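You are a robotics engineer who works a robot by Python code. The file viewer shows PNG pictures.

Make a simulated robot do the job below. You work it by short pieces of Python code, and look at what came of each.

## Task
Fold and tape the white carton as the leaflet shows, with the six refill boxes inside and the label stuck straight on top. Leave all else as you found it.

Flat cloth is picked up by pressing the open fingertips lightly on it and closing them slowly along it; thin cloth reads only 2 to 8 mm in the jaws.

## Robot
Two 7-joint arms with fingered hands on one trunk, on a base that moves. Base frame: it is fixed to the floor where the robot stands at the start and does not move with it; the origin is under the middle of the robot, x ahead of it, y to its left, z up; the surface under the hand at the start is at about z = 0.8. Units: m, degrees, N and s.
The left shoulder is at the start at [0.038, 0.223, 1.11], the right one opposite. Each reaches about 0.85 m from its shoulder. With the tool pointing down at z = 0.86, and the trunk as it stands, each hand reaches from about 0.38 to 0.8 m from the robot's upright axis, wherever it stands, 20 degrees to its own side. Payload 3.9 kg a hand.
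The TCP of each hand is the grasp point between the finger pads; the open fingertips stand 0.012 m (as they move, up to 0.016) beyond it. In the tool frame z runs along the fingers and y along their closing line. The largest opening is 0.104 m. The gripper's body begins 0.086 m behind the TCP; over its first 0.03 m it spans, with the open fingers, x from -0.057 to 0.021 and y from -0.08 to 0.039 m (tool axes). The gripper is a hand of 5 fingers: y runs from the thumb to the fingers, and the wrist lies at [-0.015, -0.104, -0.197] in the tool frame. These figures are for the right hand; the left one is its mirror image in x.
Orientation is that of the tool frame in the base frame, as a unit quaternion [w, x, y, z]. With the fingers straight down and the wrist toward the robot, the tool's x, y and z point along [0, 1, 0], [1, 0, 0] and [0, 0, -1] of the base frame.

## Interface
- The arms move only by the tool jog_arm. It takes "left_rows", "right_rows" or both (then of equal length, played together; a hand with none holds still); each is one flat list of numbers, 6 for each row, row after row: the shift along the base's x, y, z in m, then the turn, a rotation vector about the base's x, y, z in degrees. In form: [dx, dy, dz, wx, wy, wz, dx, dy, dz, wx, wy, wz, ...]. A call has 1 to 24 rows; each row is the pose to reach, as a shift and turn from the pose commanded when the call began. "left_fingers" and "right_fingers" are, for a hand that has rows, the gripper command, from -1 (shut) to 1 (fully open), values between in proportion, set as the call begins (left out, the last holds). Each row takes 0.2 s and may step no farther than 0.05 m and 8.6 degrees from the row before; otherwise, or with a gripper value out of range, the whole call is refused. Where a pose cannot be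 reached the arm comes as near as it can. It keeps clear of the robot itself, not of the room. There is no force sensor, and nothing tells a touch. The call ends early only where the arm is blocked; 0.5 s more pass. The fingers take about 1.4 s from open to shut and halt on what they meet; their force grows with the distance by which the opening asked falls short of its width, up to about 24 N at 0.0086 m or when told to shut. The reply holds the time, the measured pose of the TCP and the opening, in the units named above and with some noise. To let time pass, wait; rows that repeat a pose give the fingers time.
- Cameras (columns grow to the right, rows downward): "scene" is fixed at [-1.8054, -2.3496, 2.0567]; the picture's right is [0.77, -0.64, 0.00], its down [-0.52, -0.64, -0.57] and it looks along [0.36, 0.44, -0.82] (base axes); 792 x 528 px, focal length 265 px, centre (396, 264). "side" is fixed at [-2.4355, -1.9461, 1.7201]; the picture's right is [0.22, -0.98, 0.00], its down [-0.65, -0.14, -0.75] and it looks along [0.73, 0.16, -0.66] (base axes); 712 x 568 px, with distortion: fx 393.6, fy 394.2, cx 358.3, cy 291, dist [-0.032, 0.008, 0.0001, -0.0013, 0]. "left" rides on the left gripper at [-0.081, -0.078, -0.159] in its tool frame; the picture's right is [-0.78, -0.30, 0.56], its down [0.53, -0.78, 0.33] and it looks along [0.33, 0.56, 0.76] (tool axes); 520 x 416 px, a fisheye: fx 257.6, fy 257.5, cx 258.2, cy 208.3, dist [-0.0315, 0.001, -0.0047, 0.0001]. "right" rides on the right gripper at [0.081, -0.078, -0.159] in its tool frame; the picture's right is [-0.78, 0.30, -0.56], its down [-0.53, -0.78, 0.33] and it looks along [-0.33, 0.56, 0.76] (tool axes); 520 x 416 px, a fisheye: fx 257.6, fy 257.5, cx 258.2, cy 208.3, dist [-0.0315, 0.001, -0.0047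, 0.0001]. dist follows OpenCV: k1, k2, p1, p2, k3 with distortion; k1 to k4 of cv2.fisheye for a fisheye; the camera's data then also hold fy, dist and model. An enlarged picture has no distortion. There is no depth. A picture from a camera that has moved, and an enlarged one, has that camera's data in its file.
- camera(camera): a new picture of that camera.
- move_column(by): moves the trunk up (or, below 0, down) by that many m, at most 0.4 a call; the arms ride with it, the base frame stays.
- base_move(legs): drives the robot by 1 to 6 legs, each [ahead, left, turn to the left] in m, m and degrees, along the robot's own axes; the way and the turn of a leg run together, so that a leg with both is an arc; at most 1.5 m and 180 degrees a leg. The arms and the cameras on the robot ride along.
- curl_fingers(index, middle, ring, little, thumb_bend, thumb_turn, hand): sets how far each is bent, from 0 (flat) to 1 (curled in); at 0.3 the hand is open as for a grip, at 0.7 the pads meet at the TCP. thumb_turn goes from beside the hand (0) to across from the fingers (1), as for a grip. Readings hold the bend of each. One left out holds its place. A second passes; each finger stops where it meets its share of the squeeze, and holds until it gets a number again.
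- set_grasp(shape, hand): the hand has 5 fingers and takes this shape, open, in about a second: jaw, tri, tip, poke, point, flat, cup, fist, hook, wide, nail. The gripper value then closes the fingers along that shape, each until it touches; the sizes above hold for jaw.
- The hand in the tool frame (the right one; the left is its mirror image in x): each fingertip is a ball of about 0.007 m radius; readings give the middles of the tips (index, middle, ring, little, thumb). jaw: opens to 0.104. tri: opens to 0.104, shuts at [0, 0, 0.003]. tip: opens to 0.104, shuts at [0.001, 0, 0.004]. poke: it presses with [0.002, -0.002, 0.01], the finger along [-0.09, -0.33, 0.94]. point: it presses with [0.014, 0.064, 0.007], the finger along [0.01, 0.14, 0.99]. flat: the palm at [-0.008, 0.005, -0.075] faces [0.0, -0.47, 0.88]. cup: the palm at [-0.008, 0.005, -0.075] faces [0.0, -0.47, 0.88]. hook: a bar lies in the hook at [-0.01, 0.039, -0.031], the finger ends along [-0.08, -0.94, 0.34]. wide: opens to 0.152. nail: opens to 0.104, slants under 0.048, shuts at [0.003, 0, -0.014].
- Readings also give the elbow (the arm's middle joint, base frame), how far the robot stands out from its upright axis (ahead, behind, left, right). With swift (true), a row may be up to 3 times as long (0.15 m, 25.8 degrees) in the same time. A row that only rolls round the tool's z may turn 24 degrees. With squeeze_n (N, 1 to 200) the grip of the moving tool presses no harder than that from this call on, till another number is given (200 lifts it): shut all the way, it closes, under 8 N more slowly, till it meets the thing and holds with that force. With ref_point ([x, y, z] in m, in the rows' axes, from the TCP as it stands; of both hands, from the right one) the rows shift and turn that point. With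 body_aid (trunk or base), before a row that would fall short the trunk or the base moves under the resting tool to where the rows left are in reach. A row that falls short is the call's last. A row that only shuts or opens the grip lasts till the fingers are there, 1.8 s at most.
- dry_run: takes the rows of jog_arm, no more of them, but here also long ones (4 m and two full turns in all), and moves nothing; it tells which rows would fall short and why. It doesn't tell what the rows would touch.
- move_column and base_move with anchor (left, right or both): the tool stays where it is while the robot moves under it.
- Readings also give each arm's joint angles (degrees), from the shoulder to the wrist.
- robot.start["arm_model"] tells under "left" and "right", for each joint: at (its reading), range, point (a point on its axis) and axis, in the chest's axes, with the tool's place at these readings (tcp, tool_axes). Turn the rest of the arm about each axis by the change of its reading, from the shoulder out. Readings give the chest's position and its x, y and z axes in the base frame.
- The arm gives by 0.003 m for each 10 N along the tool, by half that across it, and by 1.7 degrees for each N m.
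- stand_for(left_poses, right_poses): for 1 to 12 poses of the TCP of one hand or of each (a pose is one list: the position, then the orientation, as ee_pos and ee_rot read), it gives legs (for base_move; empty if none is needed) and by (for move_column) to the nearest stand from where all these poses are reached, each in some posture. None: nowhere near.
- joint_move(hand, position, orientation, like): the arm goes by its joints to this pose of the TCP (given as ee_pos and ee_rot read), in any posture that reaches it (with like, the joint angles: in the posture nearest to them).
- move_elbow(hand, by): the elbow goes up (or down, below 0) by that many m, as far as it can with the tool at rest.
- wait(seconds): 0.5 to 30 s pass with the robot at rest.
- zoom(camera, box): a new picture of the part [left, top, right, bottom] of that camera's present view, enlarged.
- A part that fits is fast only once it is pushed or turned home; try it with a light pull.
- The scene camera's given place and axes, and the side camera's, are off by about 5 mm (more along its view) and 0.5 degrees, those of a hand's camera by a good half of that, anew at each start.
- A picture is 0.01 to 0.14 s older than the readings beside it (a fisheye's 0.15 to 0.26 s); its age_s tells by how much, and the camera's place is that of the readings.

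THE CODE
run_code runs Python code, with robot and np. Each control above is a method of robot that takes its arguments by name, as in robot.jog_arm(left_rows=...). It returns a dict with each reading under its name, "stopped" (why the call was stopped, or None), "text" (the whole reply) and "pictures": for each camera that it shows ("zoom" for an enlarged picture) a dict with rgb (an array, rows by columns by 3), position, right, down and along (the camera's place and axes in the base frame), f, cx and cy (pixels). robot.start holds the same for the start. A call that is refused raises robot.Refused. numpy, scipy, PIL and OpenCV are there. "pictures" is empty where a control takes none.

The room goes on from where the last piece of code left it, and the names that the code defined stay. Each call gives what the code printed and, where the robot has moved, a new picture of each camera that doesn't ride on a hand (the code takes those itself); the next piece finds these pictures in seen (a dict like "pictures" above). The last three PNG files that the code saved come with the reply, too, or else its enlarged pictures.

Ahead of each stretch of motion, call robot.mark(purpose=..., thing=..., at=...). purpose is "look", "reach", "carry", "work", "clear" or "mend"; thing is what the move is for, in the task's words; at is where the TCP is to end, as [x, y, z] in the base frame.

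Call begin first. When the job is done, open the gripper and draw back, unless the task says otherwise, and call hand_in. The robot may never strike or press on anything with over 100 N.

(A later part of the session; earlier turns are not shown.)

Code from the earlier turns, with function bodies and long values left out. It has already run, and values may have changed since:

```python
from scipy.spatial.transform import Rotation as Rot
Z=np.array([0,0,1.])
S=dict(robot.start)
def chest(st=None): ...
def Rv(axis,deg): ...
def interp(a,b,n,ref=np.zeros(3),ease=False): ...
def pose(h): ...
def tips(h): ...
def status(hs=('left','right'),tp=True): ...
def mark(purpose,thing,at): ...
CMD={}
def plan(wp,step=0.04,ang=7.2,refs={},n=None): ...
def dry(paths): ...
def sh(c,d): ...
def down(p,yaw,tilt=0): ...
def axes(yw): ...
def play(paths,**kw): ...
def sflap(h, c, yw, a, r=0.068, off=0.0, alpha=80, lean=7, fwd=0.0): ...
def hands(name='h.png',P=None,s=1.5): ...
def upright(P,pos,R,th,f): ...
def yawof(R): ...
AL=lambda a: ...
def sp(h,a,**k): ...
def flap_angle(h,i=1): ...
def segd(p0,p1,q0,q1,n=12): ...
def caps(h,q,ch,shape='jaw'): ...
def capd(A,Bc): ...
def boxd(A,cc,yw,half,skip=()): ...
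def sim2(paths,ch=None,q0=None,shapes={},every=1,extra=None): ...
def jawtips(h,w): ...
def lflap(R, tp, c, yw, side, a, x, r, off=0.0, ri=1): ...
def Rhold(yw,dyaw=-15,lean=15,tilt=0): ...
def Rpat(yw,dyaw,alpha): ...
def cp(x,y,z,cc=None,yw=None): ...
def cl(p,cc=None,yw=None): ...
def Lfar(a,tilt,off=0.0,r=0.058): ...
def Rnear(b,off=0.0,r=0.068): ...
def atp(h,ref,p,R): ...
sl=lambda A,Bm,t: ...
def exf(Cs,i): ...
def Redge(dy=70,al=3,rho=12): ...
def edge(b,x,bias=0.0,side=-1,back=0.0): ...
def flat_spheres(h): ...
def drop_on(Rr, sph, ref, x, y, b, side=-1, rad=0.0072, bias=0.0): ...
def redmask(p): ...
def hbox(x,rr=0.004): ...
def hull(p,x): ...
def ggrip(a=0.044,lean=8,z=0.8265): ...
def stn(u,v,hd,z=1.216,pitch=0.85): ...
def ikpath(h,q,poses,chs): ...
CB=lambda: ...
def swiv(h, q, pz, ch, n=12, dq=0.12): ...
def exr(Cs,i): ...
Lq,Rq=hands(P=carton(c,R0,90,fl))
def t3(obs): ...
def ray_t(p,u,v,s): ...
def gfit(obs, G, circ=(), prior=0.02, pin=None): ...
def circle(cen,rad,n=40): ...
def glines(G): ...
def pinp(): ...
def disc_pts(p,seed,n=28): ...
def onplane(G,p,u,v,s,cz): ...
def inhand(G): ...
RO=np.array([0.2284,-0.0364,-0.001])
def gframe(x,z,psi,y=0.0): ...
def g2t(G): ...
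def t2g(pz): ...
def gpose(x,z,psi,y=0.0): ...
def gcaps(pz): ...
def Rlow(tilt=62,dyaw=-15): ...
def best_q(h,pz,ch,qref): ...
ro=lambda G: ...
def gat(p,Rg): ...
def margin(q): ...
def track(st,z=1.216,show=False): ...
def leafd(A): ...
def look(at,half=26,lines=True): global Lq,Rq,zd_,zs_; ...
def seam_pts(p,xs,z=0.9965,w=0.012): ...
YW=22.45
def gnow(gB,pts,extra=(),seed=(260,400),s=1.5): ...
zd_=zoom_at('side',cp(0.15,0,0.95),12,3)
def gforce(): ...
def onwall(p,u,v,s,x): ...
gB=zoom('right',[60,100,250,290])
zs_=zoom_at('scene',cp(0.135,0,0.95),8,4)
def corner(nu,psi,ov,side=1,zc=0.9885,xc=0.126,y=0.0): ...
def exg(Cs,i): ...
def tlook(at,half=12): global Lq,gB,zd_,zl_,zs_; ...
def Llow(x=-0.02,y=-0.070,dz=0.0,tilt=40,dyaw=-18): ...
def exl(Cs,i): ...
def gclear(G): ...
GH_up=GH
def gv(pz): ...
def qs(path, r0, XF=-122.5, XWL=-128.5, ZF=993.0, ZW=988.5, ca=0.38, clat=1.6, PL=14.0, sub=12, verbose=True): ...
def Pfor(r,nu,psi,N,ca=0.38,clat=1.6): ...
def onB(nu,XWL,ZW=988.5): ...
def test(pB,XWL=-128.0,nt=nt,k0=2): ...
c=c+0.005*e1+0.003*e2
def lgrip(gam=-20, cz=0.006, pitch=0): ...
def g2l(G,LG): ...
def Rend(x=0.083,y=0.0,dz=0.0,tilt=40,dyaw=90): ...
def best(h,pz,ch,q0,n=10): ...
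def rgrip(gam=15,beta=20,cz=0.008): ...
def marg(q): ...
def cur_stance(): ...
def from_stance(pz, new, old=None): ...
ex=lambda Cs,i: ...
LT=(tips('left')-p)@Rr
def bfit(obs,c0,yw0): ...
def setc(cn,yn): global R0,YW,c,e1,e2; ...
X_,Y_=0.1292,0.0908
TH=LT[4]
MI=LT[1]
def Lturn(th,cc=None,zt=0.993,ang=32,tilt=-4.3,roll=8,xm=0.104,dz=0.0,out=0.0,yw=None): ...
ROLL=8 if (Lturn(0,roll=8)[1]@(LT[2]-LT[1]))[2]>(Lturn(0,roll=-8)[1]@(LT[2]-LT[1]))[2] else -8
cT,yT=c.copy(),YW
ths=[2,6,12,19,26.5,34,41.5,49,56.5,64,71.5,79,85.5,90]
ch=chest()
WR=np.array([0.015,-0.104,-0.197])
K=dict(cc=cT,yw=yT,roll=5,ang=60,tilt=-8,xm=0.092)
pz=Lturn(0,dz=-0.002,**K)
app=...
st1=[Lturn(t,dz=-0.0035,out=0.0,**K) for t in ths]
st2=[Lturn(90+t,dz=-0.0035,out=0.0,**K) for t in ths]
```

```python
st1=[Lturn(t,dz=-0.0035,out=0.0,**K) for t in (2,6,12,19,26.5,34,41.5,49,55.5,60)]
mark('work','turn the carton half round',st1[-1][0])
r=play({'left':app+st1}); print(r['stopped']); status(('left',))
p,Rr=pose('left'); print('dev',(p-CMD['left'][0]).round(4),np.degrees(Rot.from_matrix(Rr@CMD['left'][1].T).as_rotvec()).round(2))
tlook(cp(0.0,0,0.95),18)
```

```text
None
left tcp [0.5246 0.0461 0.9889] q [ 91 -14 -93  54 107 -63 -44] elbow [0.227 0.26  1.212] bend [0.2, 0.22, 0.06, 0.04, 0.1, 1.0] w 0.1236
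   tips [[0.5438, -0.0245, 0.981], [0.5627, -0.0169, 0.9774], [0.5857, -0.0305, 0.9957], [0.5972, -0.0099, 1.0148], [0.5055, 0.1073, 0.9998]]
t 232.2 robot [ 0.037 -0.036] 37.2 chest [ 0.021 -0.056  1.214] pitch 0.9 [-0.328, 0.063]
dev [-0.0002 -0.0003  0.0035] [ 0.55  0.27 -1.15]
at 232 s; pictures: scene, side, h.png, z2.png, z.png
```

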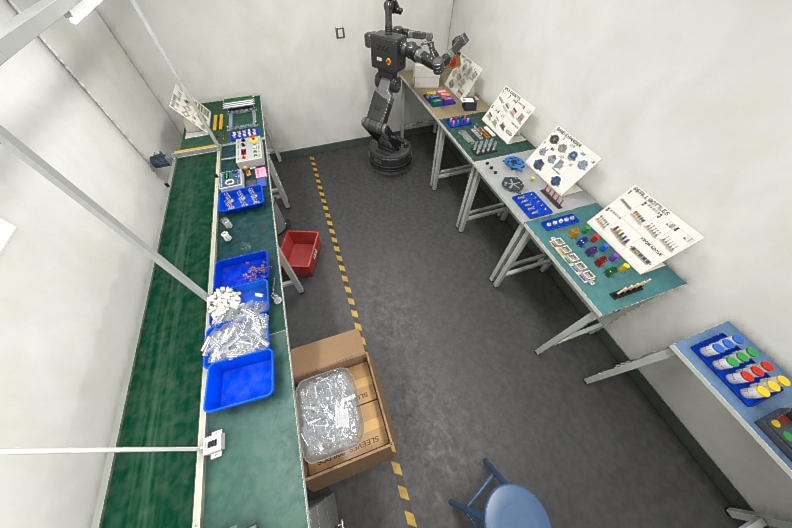

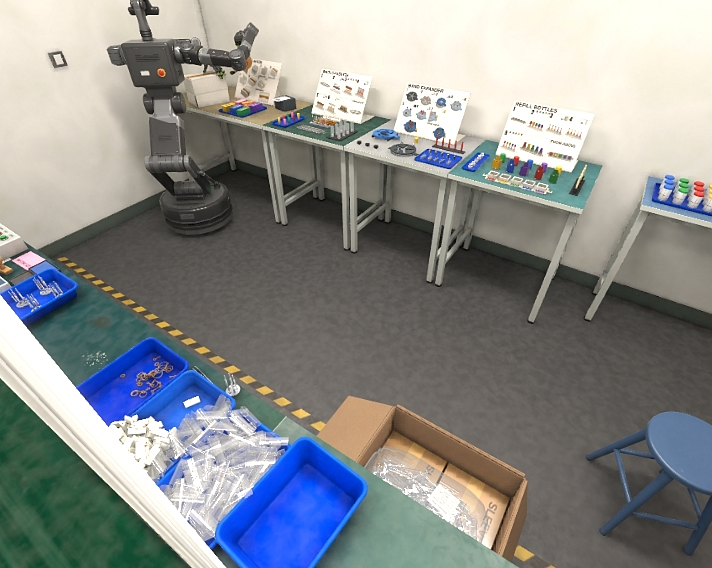

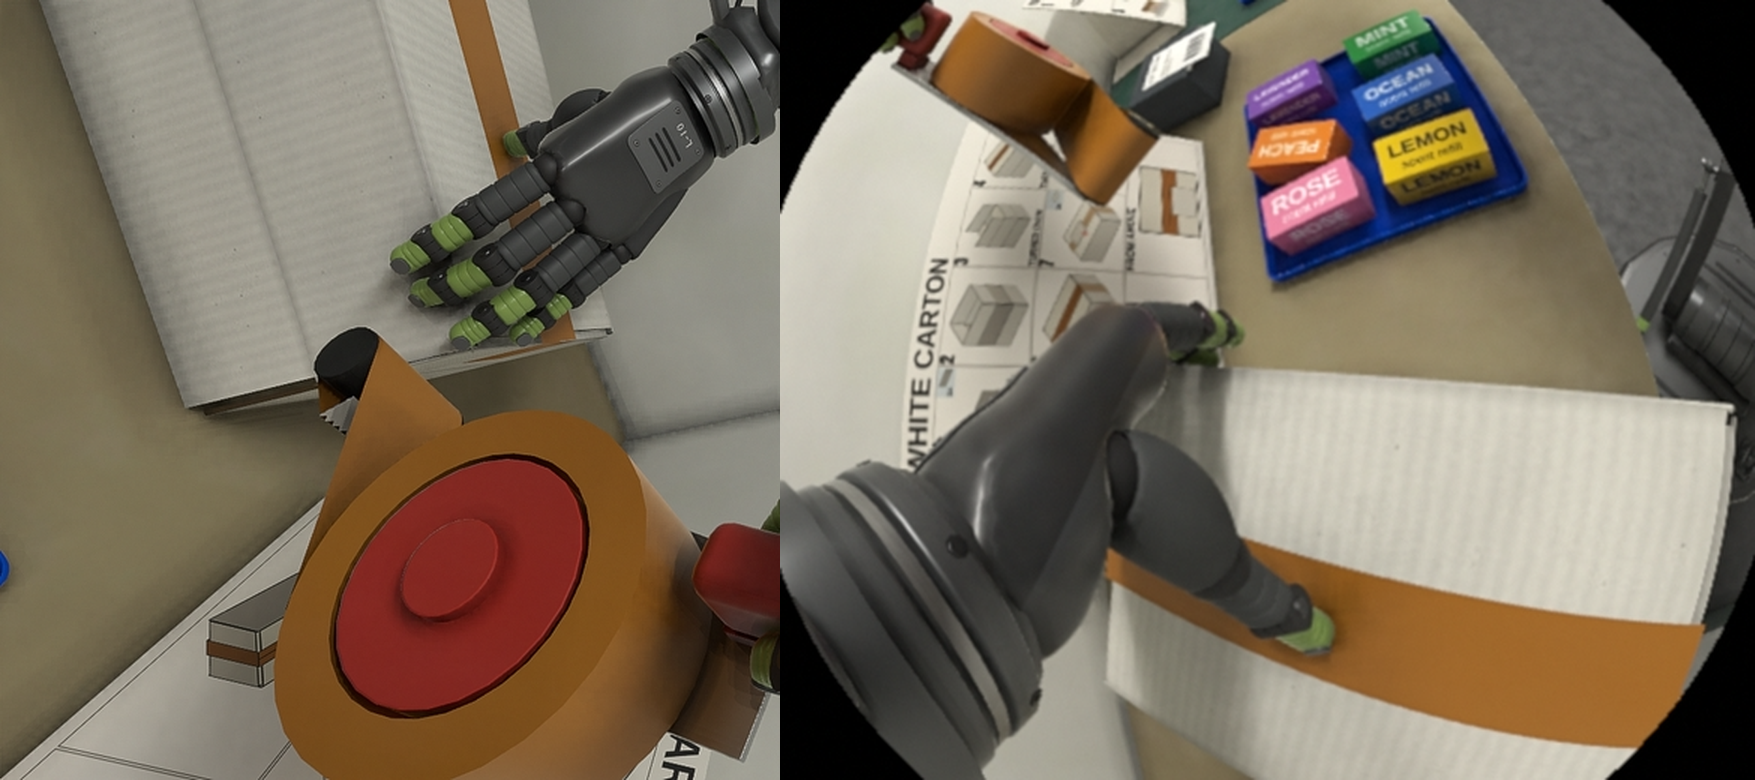

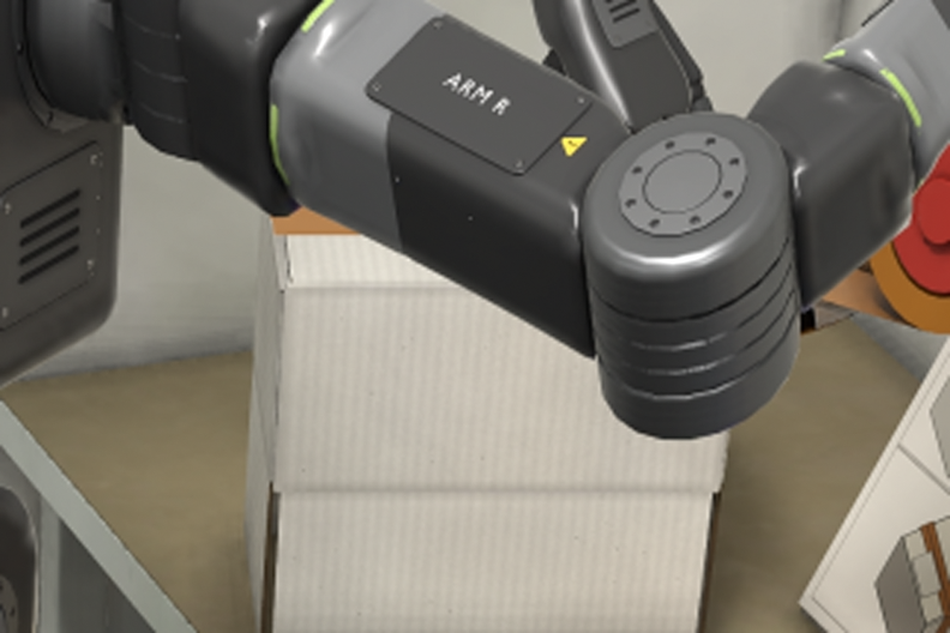

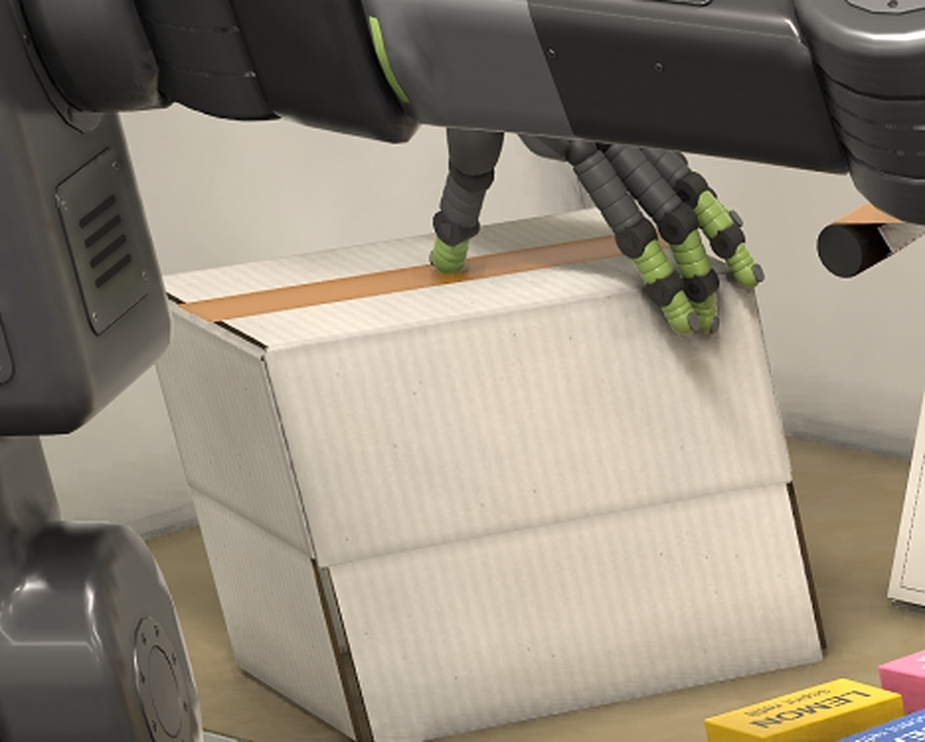

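```python
cn,yn=bfit([(gB,606,332,1.5,(X_,Y_,0.989)),(Lq,952,412,1.875,(-X_,-Y_,0.989)),(zd_,266,351,1.3,(-X_,-Y_,0.989)),(zd_,822,660,1.3,(X_-0.003,-Y_-0.002,0.80))],c,YW+55)
print('tips on carton',cl(tips('left'),cn,yn).round(3).tolist(), 'turned',yn-yT,'shift',(cn-cT).round(4))
```

```text
res [0.4 0.7 2.5 0.6] c [0.5003 0.105 ] yaw 70.4
tips on carton [[0.084, -0.107, 0.981], [0.1, -0.094, 0.977], [0.126, -0.099, 0.996], [0.13, -0.076, 1.015], [0.004, 0.004, 1.0]] turned 48.61623300410391 shift [0.014  0.0121 0.    ]
at 232 s; pictures: none, as the robot has not moved
```

```python
def about(pz,o,th,d=(0,0,0)):
    o=np.array([o[0],o[1],0]); Rz=Rv(Z,th); return o+Rz@(pz[0]-o)+np.array(d),Rz@pz[1]
L1=CMD['left']; dr=np.array([-0.012,0.004,0])
tt=[3,9,17,25,33,41,49,57,65,73,80,85]; st2=[about(L1,cn,t,dr*t/85) for t in tt]
rest=[about(L1,cn,t,dr) for t in (100,115,130,145)]
q1=sim2({'left':st2+rest},every=3,extra=lambda Cs,i:capd(Cs['left'],gcaps(pose('right'))))
mark('work','turn the carton half round',st2[-1][0])
r=play({'left':st2}); print(r['stopped']); status(('left',))
p,Rr=pose('left'); print('dev',(p-CMD['left'][0]).round(4),np.degrees(Rot.from_matrix(Rr@CMD['left'][1].T).as_rotvec()).round(2))
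tlook(cp(0.0,0,0.95),18)
```

```text
0 l [ 91 -14 -94  55 106 -61 -40] e0.000 el[0.23 0.26 1.21]  | 0.222 palm-fing (np.float64(0.097), 'palm', 'roller')
3 l [  94  -13 -100   58  100  -54  -13] e0.000 el[0.22 0.26 1.23]  | 0.238 palm-fing (np.float64(0.117), 'palm', 'roller')
6 l [  99  -14 -107   60   93  -51   18] e0.000 el[0.22 0.26 1.25]  | 0.225 cam-fing (np.float64(0.152), 'palm', 'roller')
9 l [ 103  -15 -113   61   88  -55   47] e0.000 el[0.22 0.25 1.27]  | 0.208 cam-fing (np.float64(0.158), 'cam', 'neck')
12 l [ 105  -16 -117   61   88  -65   73] e0.000 el[0.22 0.24 1.28]  | 0.210 cam-fing (np.float64(0.16), 'cam', 'roller')
15 l [ 106  -19 -120   57   96  -84  110] e0.000 el[0.23 0.22 1.29]  | 0.256 fore-fing (np.float64(0.207), 'cam', 'roller')
None
left tcp [0.55   0.1264 0.9875] q [ 91 -12 -92  62  65 -74  54] elbow [0.221 0.27  1.212] bend [0.2, 0.22, 0.06, 0.02, 0.11, 1.0] w 0.1219
   tips [[0.622, 0.1395, 0.9797], [0.6153, 0.1583, 0.9756], [0.6317, 0.1806, 0.9946], [0.6123, 0.1953, 1.0143], [0.4879, 0.112, 0.9971]]
t 235.0 robot [ 0.037 -0.036] 37.2 chest [ 0.022 -0.056  1.214] pitch 1.0 [-0.328, 0.063]
dev [ 0.0013 -0.002   0.0021] [ 0.02  0.54 -1.12]
at 235 s; pictures: scene, side, h.png, z2.png, z.png
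```

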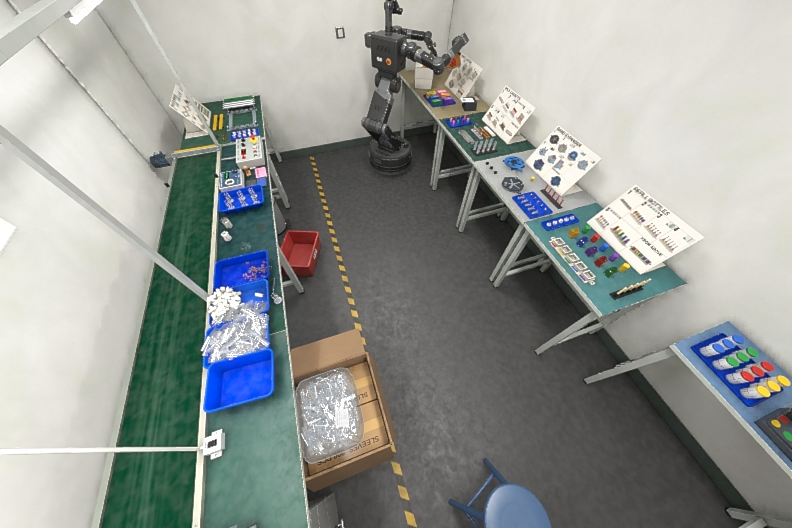

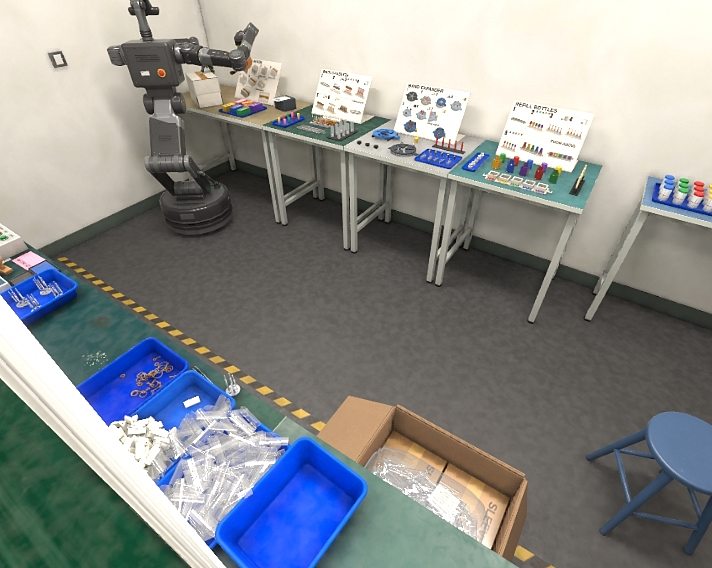

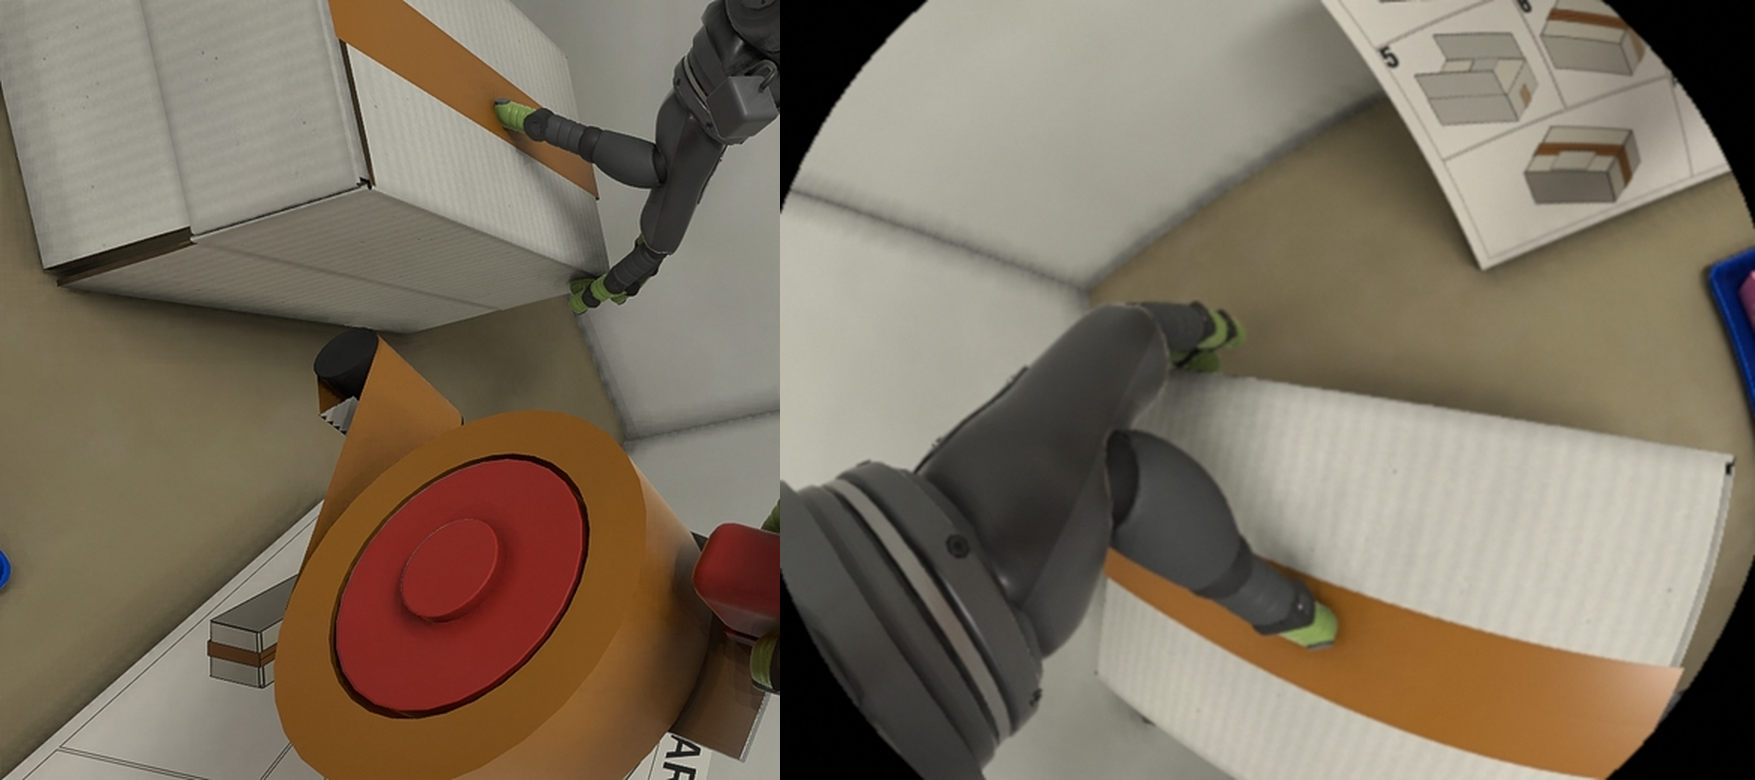

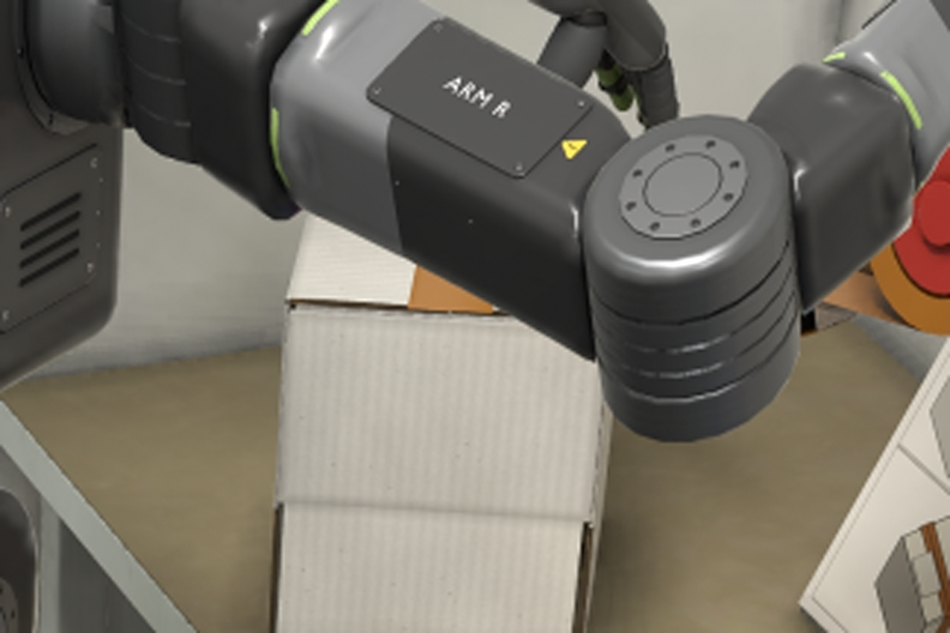

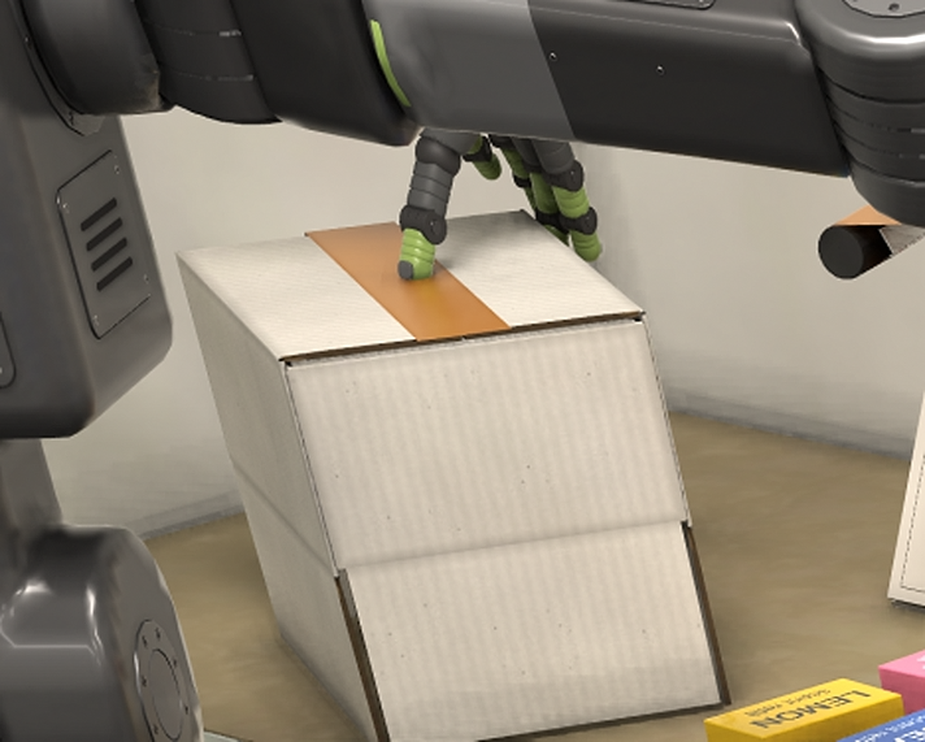

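```python
cn,yn=bfit([(gB,364,185,1.5,(-X_,-Y_,0.989)),(Lq,948,469,1.875,(-X_,-Y_,0.989)),(zd_,286,363,1.3,(-X_,Y_,0.989)),(zd_,641,318,1.3,(-X_,-Y_,0.989)),(gB,605,266,1.5,(X_-0.003,-Y_+0.002,0.993)),(zd_,176,254,1.3,(X_-0.003,Y_,0.993))],cn,yn+80)
print('tips on carton',cl(tips('left'),cn,yn).round(3).tolist(), 'turned',yn-yT,'shift',(cn-cT).round(4))
```

```text
res [1.4 1.4 1.8 1.  2.7 1.4] c [0.478  0.1134] yaw 153.97
tips on carton [[0.087, -0.118, 0.98], [0.101, -0.104, 0.976], [0.128, -0.109, 0.995], [0.133, -0.085, 1.014], [0.003, -0.01, 0.997]] turned 132.1818676701937 shift [-0.0083  0.0204  0.    ]
at 235 s; pictures: none, as the robot has not moved
```

```python
L1=CMD['left']; tt=[3,9,17,25,33,40,45.5,48.5]; st3=[about(L1,cn,t) for t in tt]
mark('work','turn the carton half round',st3[-1][0])
r=play({'left':st3}); print(r['stopped']); status(('left',))
p,Rr=pose('left'); print('dev',(p-CMD['left'][0]).round(4),np.degrees(Rot.from_matrix(Rr@CMD['left'][1].T).as_rotvec()).round(2))
tlook(cp(0.0,0,0.95),18)
```

```text
None
left tcp [0.5137 0.1747 0.988 ] q [ 91 -12 -92  60  64 -96  96] elbow [0.223 0.27  1.214] bend [0.2, 0.22, 0.06, 0.01, 0.12, 1.0] w 0.1217
   tips [[0.5517, 0.2372, 0.9801], [0.5331, 0.2447, 0.9759], [0.5273, 0.2718, 0.9948], [0.5042, 0.2675, 1.0145], [0.4833, 0.1187, 0.9977]]
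t 237.1 robot [ 0.037 -0.036] 37.2 chest [ 0.022 -0.056  1.214] pitch 0.9 [-0.328, 0.063]
dev [ 0.     -0.0016  0.0026] [-0.58  0.2  -1.15]
at 237 s; pictures: scene, side, h.png, z2.png, z.png
```

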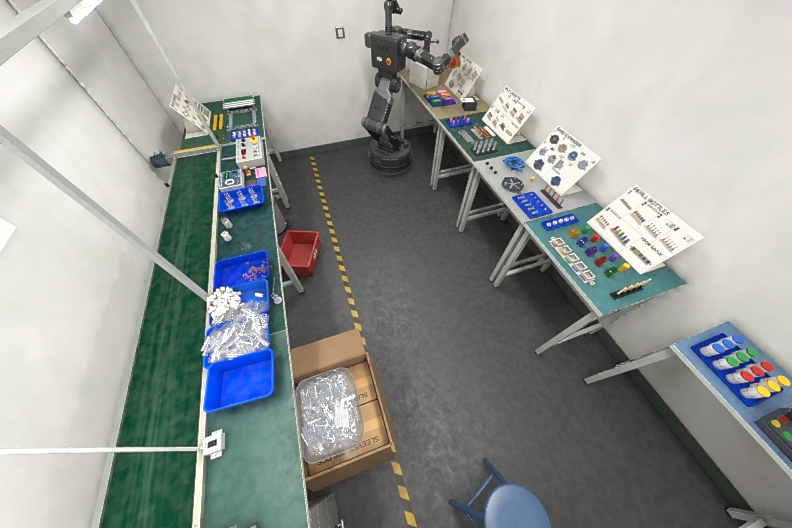

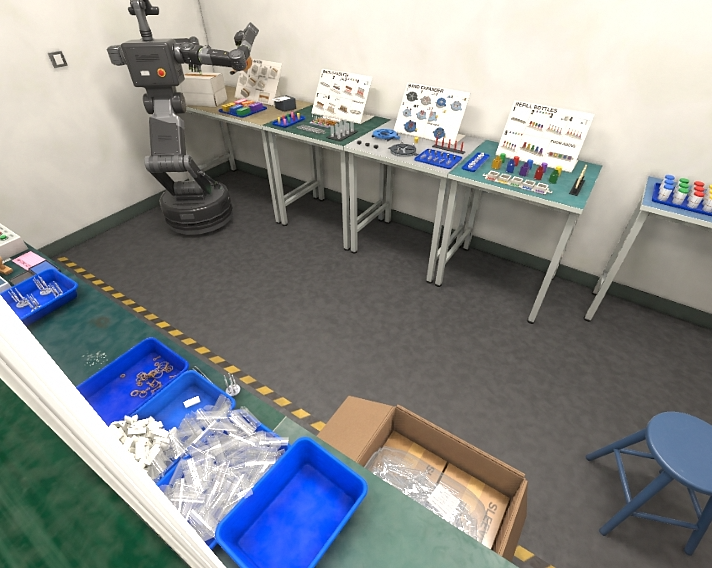

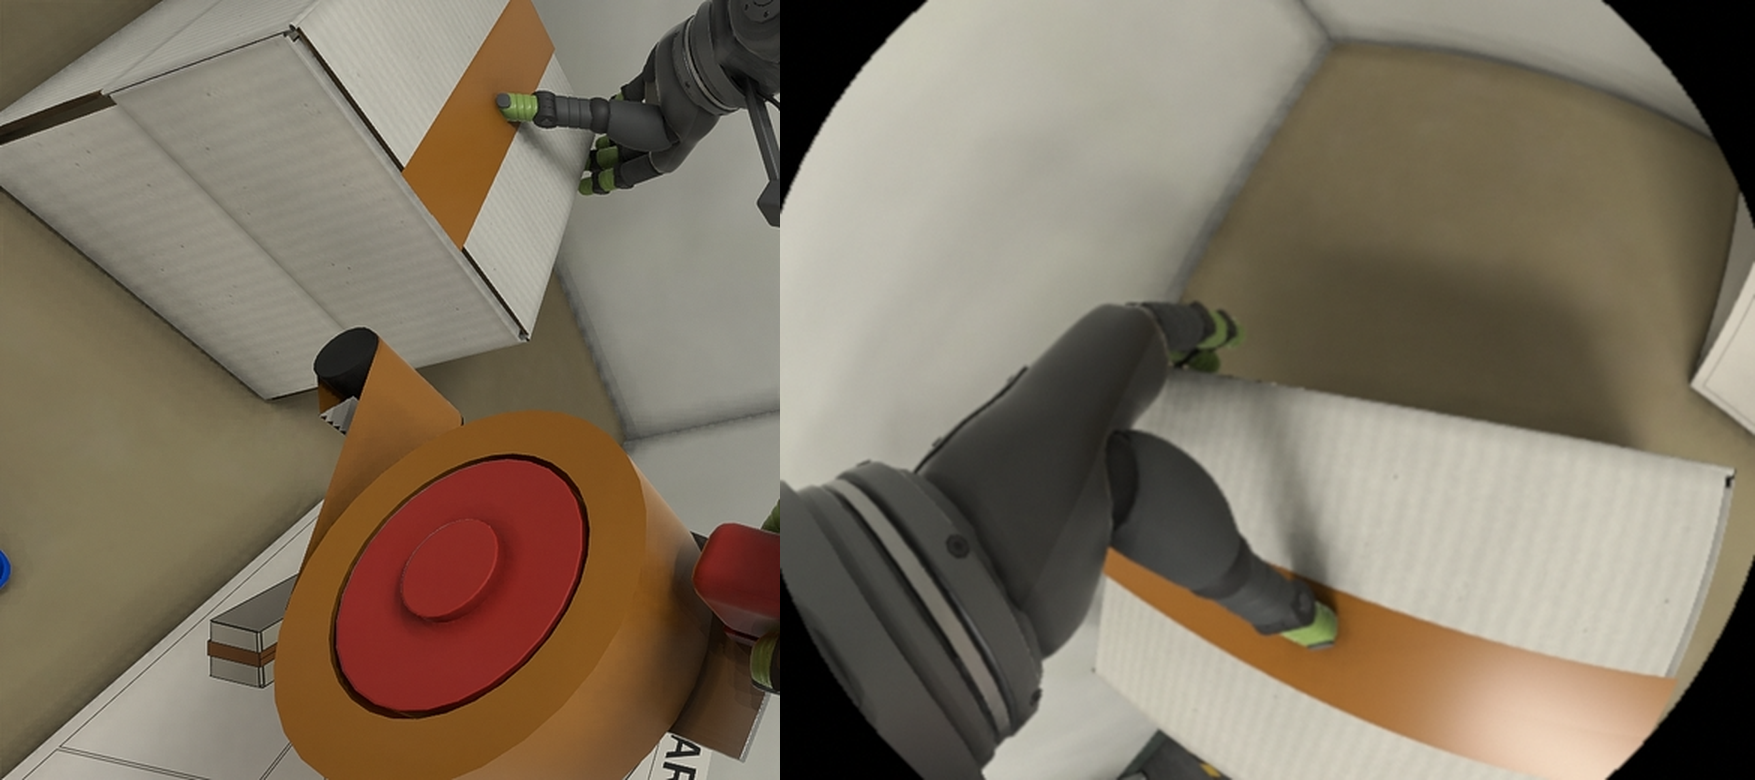

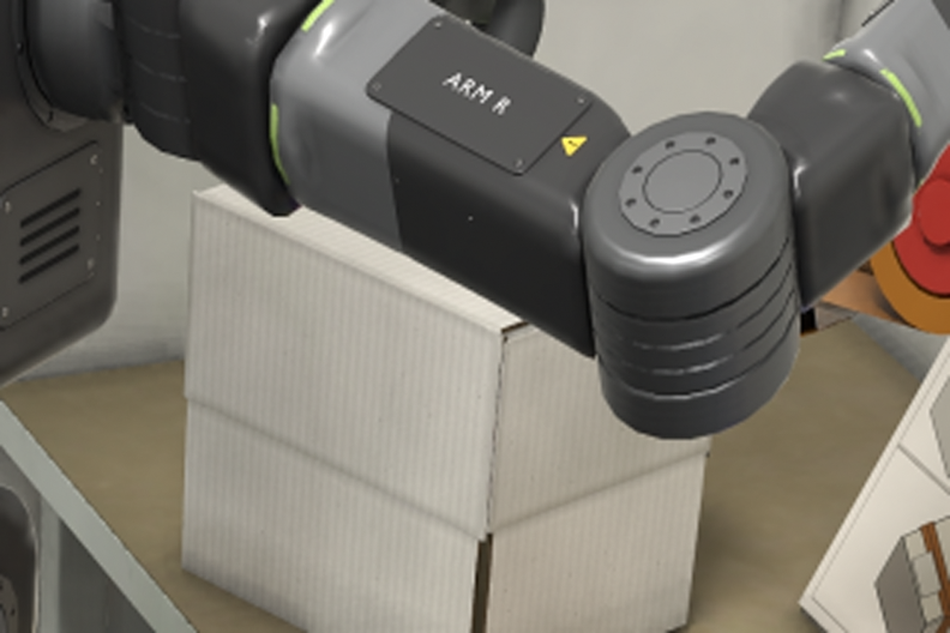

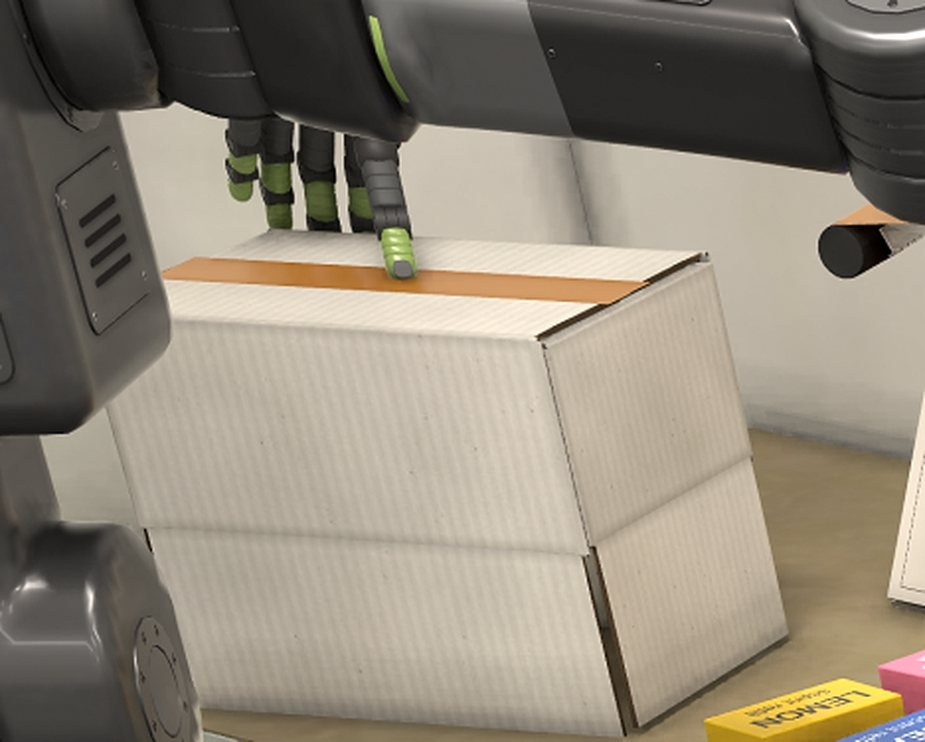

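```python
cn,yn=bfit([(gB,293,35,1.5,(X_,-Y_,0.989)),(gB,524,338,1.5,(X_,Y_,0.989)),(Lq,948,483,1.875,(X_,Y_,0.989)),(zd_,542,342,1.3,(X_,-Y_,0.989)),(zd_,704,258,1.3,(X_,Y_,0.989)),(zs_,184,571,1.2,(-X_+0.003,-Y_-0.002,0.80))],cn,yn+48-180)
setc(cn,yn)
Gp=gnow(gB,{'rol':(346,354),'bt':(320,416),'br':(353,397),'hub':(449,567),'pc':(742,758)},seed=(260,390))
h_=inhand(Gp); print('vs up',np.degrees(Rot.from_matrix(GH_up[1].T@h_[1]).as_rotvec()).round(1),(GH_up[1].T@(h_[0]+h_[1]@RO-GH_up[0]-GH_up[1]@RO)).round(4))
GH=h_; RT_=GH[0]+GH[1]@RO
pre=plan({'right':[gpose(0.20,0.985,-48),gpose(0.17,0.957,-59)]})['right']
fut=[gpose(0.138,0.955,-61),gpose(0.138,0.98,-56),gpose(0.134,0.998,-30),gpose(0.12,1.002,-5),gpose(0.10,1.002,0)]
allp=pre+fut
q1=sim2({'right':allp},extra=lambda Cs,i:capd(Cs['left'],gcaps(allp[i])))
r=dry({'right':allp})
```

```text
res [2.2 1.4 3.8 1.4 1.8 2.3] c [0.4776 0.114 ] yaw 21.26
res [0.1 0.5 0.4 0.3 0.8] [ 0.4 -0.3  0.3  0.4 -0.2  0.6  0.5  0.1 -0.4  0.5  0.4  0.1  0.1  0.3 -0.3 -0.2  0. ]
turn in hand [-2.5 -1.3  4. ] roller [ 0.2727 -0.0013  1.0249] axes [[-0.403, -0.032, -0.915], [0.913, 0.062, -0.404], [0.069, -0.998, 0.004]]
vs up [ 0.8  0.8 -3. ] [-0.0041 -0.0092 -0.0035]
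0 r [110 111 -87 100 139 -66 -91] e0.000 el[ 0.3  -0.51  1.18]  | 0.251 cam-fing (np.float64(0.212), 'cam', 'roller')
1 r [111 114 -93 101 144 -62 -94] e0.000 el[ 0.29 -0.52  1.17]  | 0.249 cam-fing (np.float64(0.203), 'cam', 'roller')
2 r [ 113  116 -101  102  151  -58 -100] e0.000 el[ 0.28 -0.52  1.16]  | 0.247 cam-fing (np.float64(0.195), 'cam', 'roller')
3 r [ 117  118 -110  101  157  -56 -107] e0.000 el[ 0.27 -0.52  1.15]  | 0.246 cam-fing (np.float64(0.19), 'cam', 'roller')
4 r [ 121  120 -120  100  164  -55 -114] e0.000 el[ 0.27 -0.52  1.13]  | 0.247 cam-fing (np.float64(0.189), 'cam', 'roller')
5 r [ 132  123 -132   97  164  -57 -116] e0.000 el[ 0.26 -0.51  1.09]  | 0.249 cam-fing (np.float64(0.176), 'thumb', 'roller')
6 r [ 136  125 -136   95  164  -58 -117] e0.000 el[ 0.26 -0.5   1.08]  | 0.251 cam-fing (np.float64(0.171), 'thumb', 'roller')
7 r [ 138  127 -140   99  164  -54 -118] e0.000 el[ 0.26 -0.49  1.06]  | 0.228 cam-fing (np.float64(0.14), 'thumb', 'roller')
8 r [ 131  123 -130  106  161  -50 -112] e0.000 el[ 0.26 -0.51  1.09]  | 0.208 cam-fing (np.float64(0.135), 'thumb', 'roller')
9 r [103 111 -91 123 132 -38 -77] e0.000 el[ 0.3  -0.52  1.19]  | 0.136 cam-fing (np.float64(0.13), 'thumb', 'roller')
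10 r [ 97  86 -66 130  92 -62 -33] e0.000 el[ 0.42 -0.44  1.22]  | 0.048 fore-fing (np.float64(0.077), 'cam', 'roll')
11 r [ 99  75 -66 131  86 -71 -25] e0.000 el[ 0.46 -0.4   1.23]  | 0.010 fore-fing (np.float64(0.052), 'cam', 'roll')
dry: every row is in reach
at 237 s; pictures: scene, side
```

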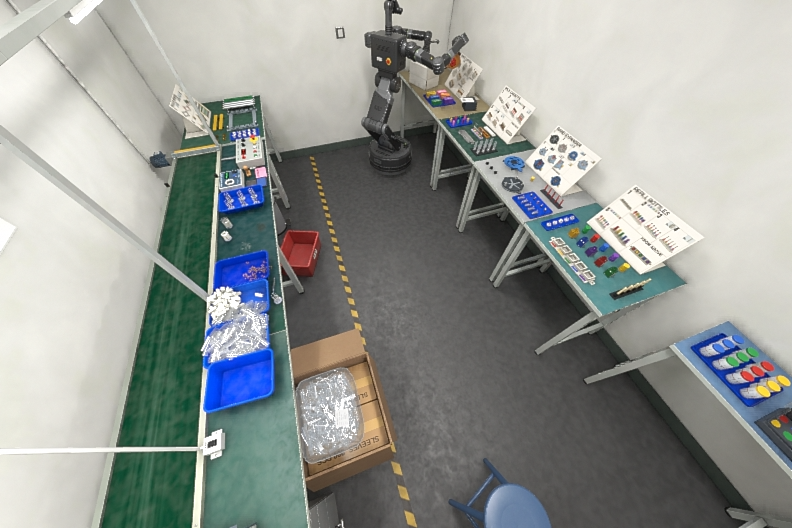

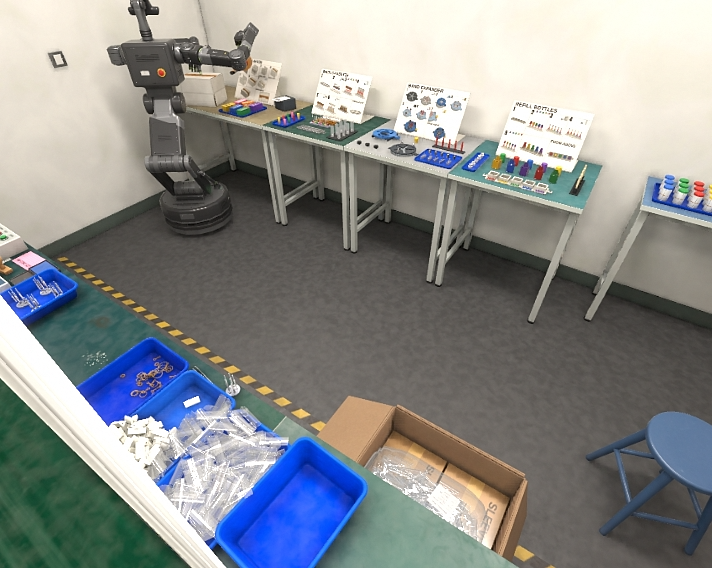

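```python
def turned(GHx,deg,piv=(0.045,0,0)):
    piv=np.array(piv); Rz=Rv(Z,deg); return GHx[0]+GHx[1]@(piv-Rz@piv),GHx[1]@Rz
GH=turned(h_,3.0); RT_=GH[0]+GH[1]@RO
pre=plan({'right':[gpose(0.205,0.98,-47),gpose(0.168,0.951,-58)]})['right']+[gpose(x,0.948,-60) for x in (0.154,0.145,0.138)]
Lp=sh(about(CMD['left'],c,-1.0),[0,0,-0.003])
mark('work','tape on the bare end wall',pre[-1][0])
r=play({'right':pre,'left':[Lp]*len(pre)}); print(r['stopped']); gforce(); status(tp=False)
p,Rr=pose('left'); print('dev',(p-CMD['left'][0]).round(4))
tlook(cp(0.1,0,0.96),14)
```

```text
None
dev carton mm [ 3.7  0.6 -0.4] rot [ 0.09 -1.24 -0.45] roller cmd [0.138 0.    0.948] meas [0.1433 0.0021 0.9439]
left tcp [0.5141 0.1769 0.9893] q [ 91 -12 -92  60  64 -96  95] elbow [0.222 0.27  1.211] bend [0.2, 0.2, 0.06, 0.01, 0.15, 0.92] w 0.1224
right tcp [ 0.5956 -0.1782  1.0196] q [ 148  134 -139   98  151  -59 -108] elbow [ 0.253 -0.463  1.02 ] bend [0.72, 0.72, 0.73, 0.77, 0.7, 1.0] w 0.0182
t 239.6 robot [ 0.037 -0.036] 37.2 chest [ 0.021 -0.056  1.214] pitch 0.9 [-0.328, 0.063]
dev [-0.0006  0.0013  0.0069]
at 240 s; pictures: scene, side, h.png, z2.png, z.png
```

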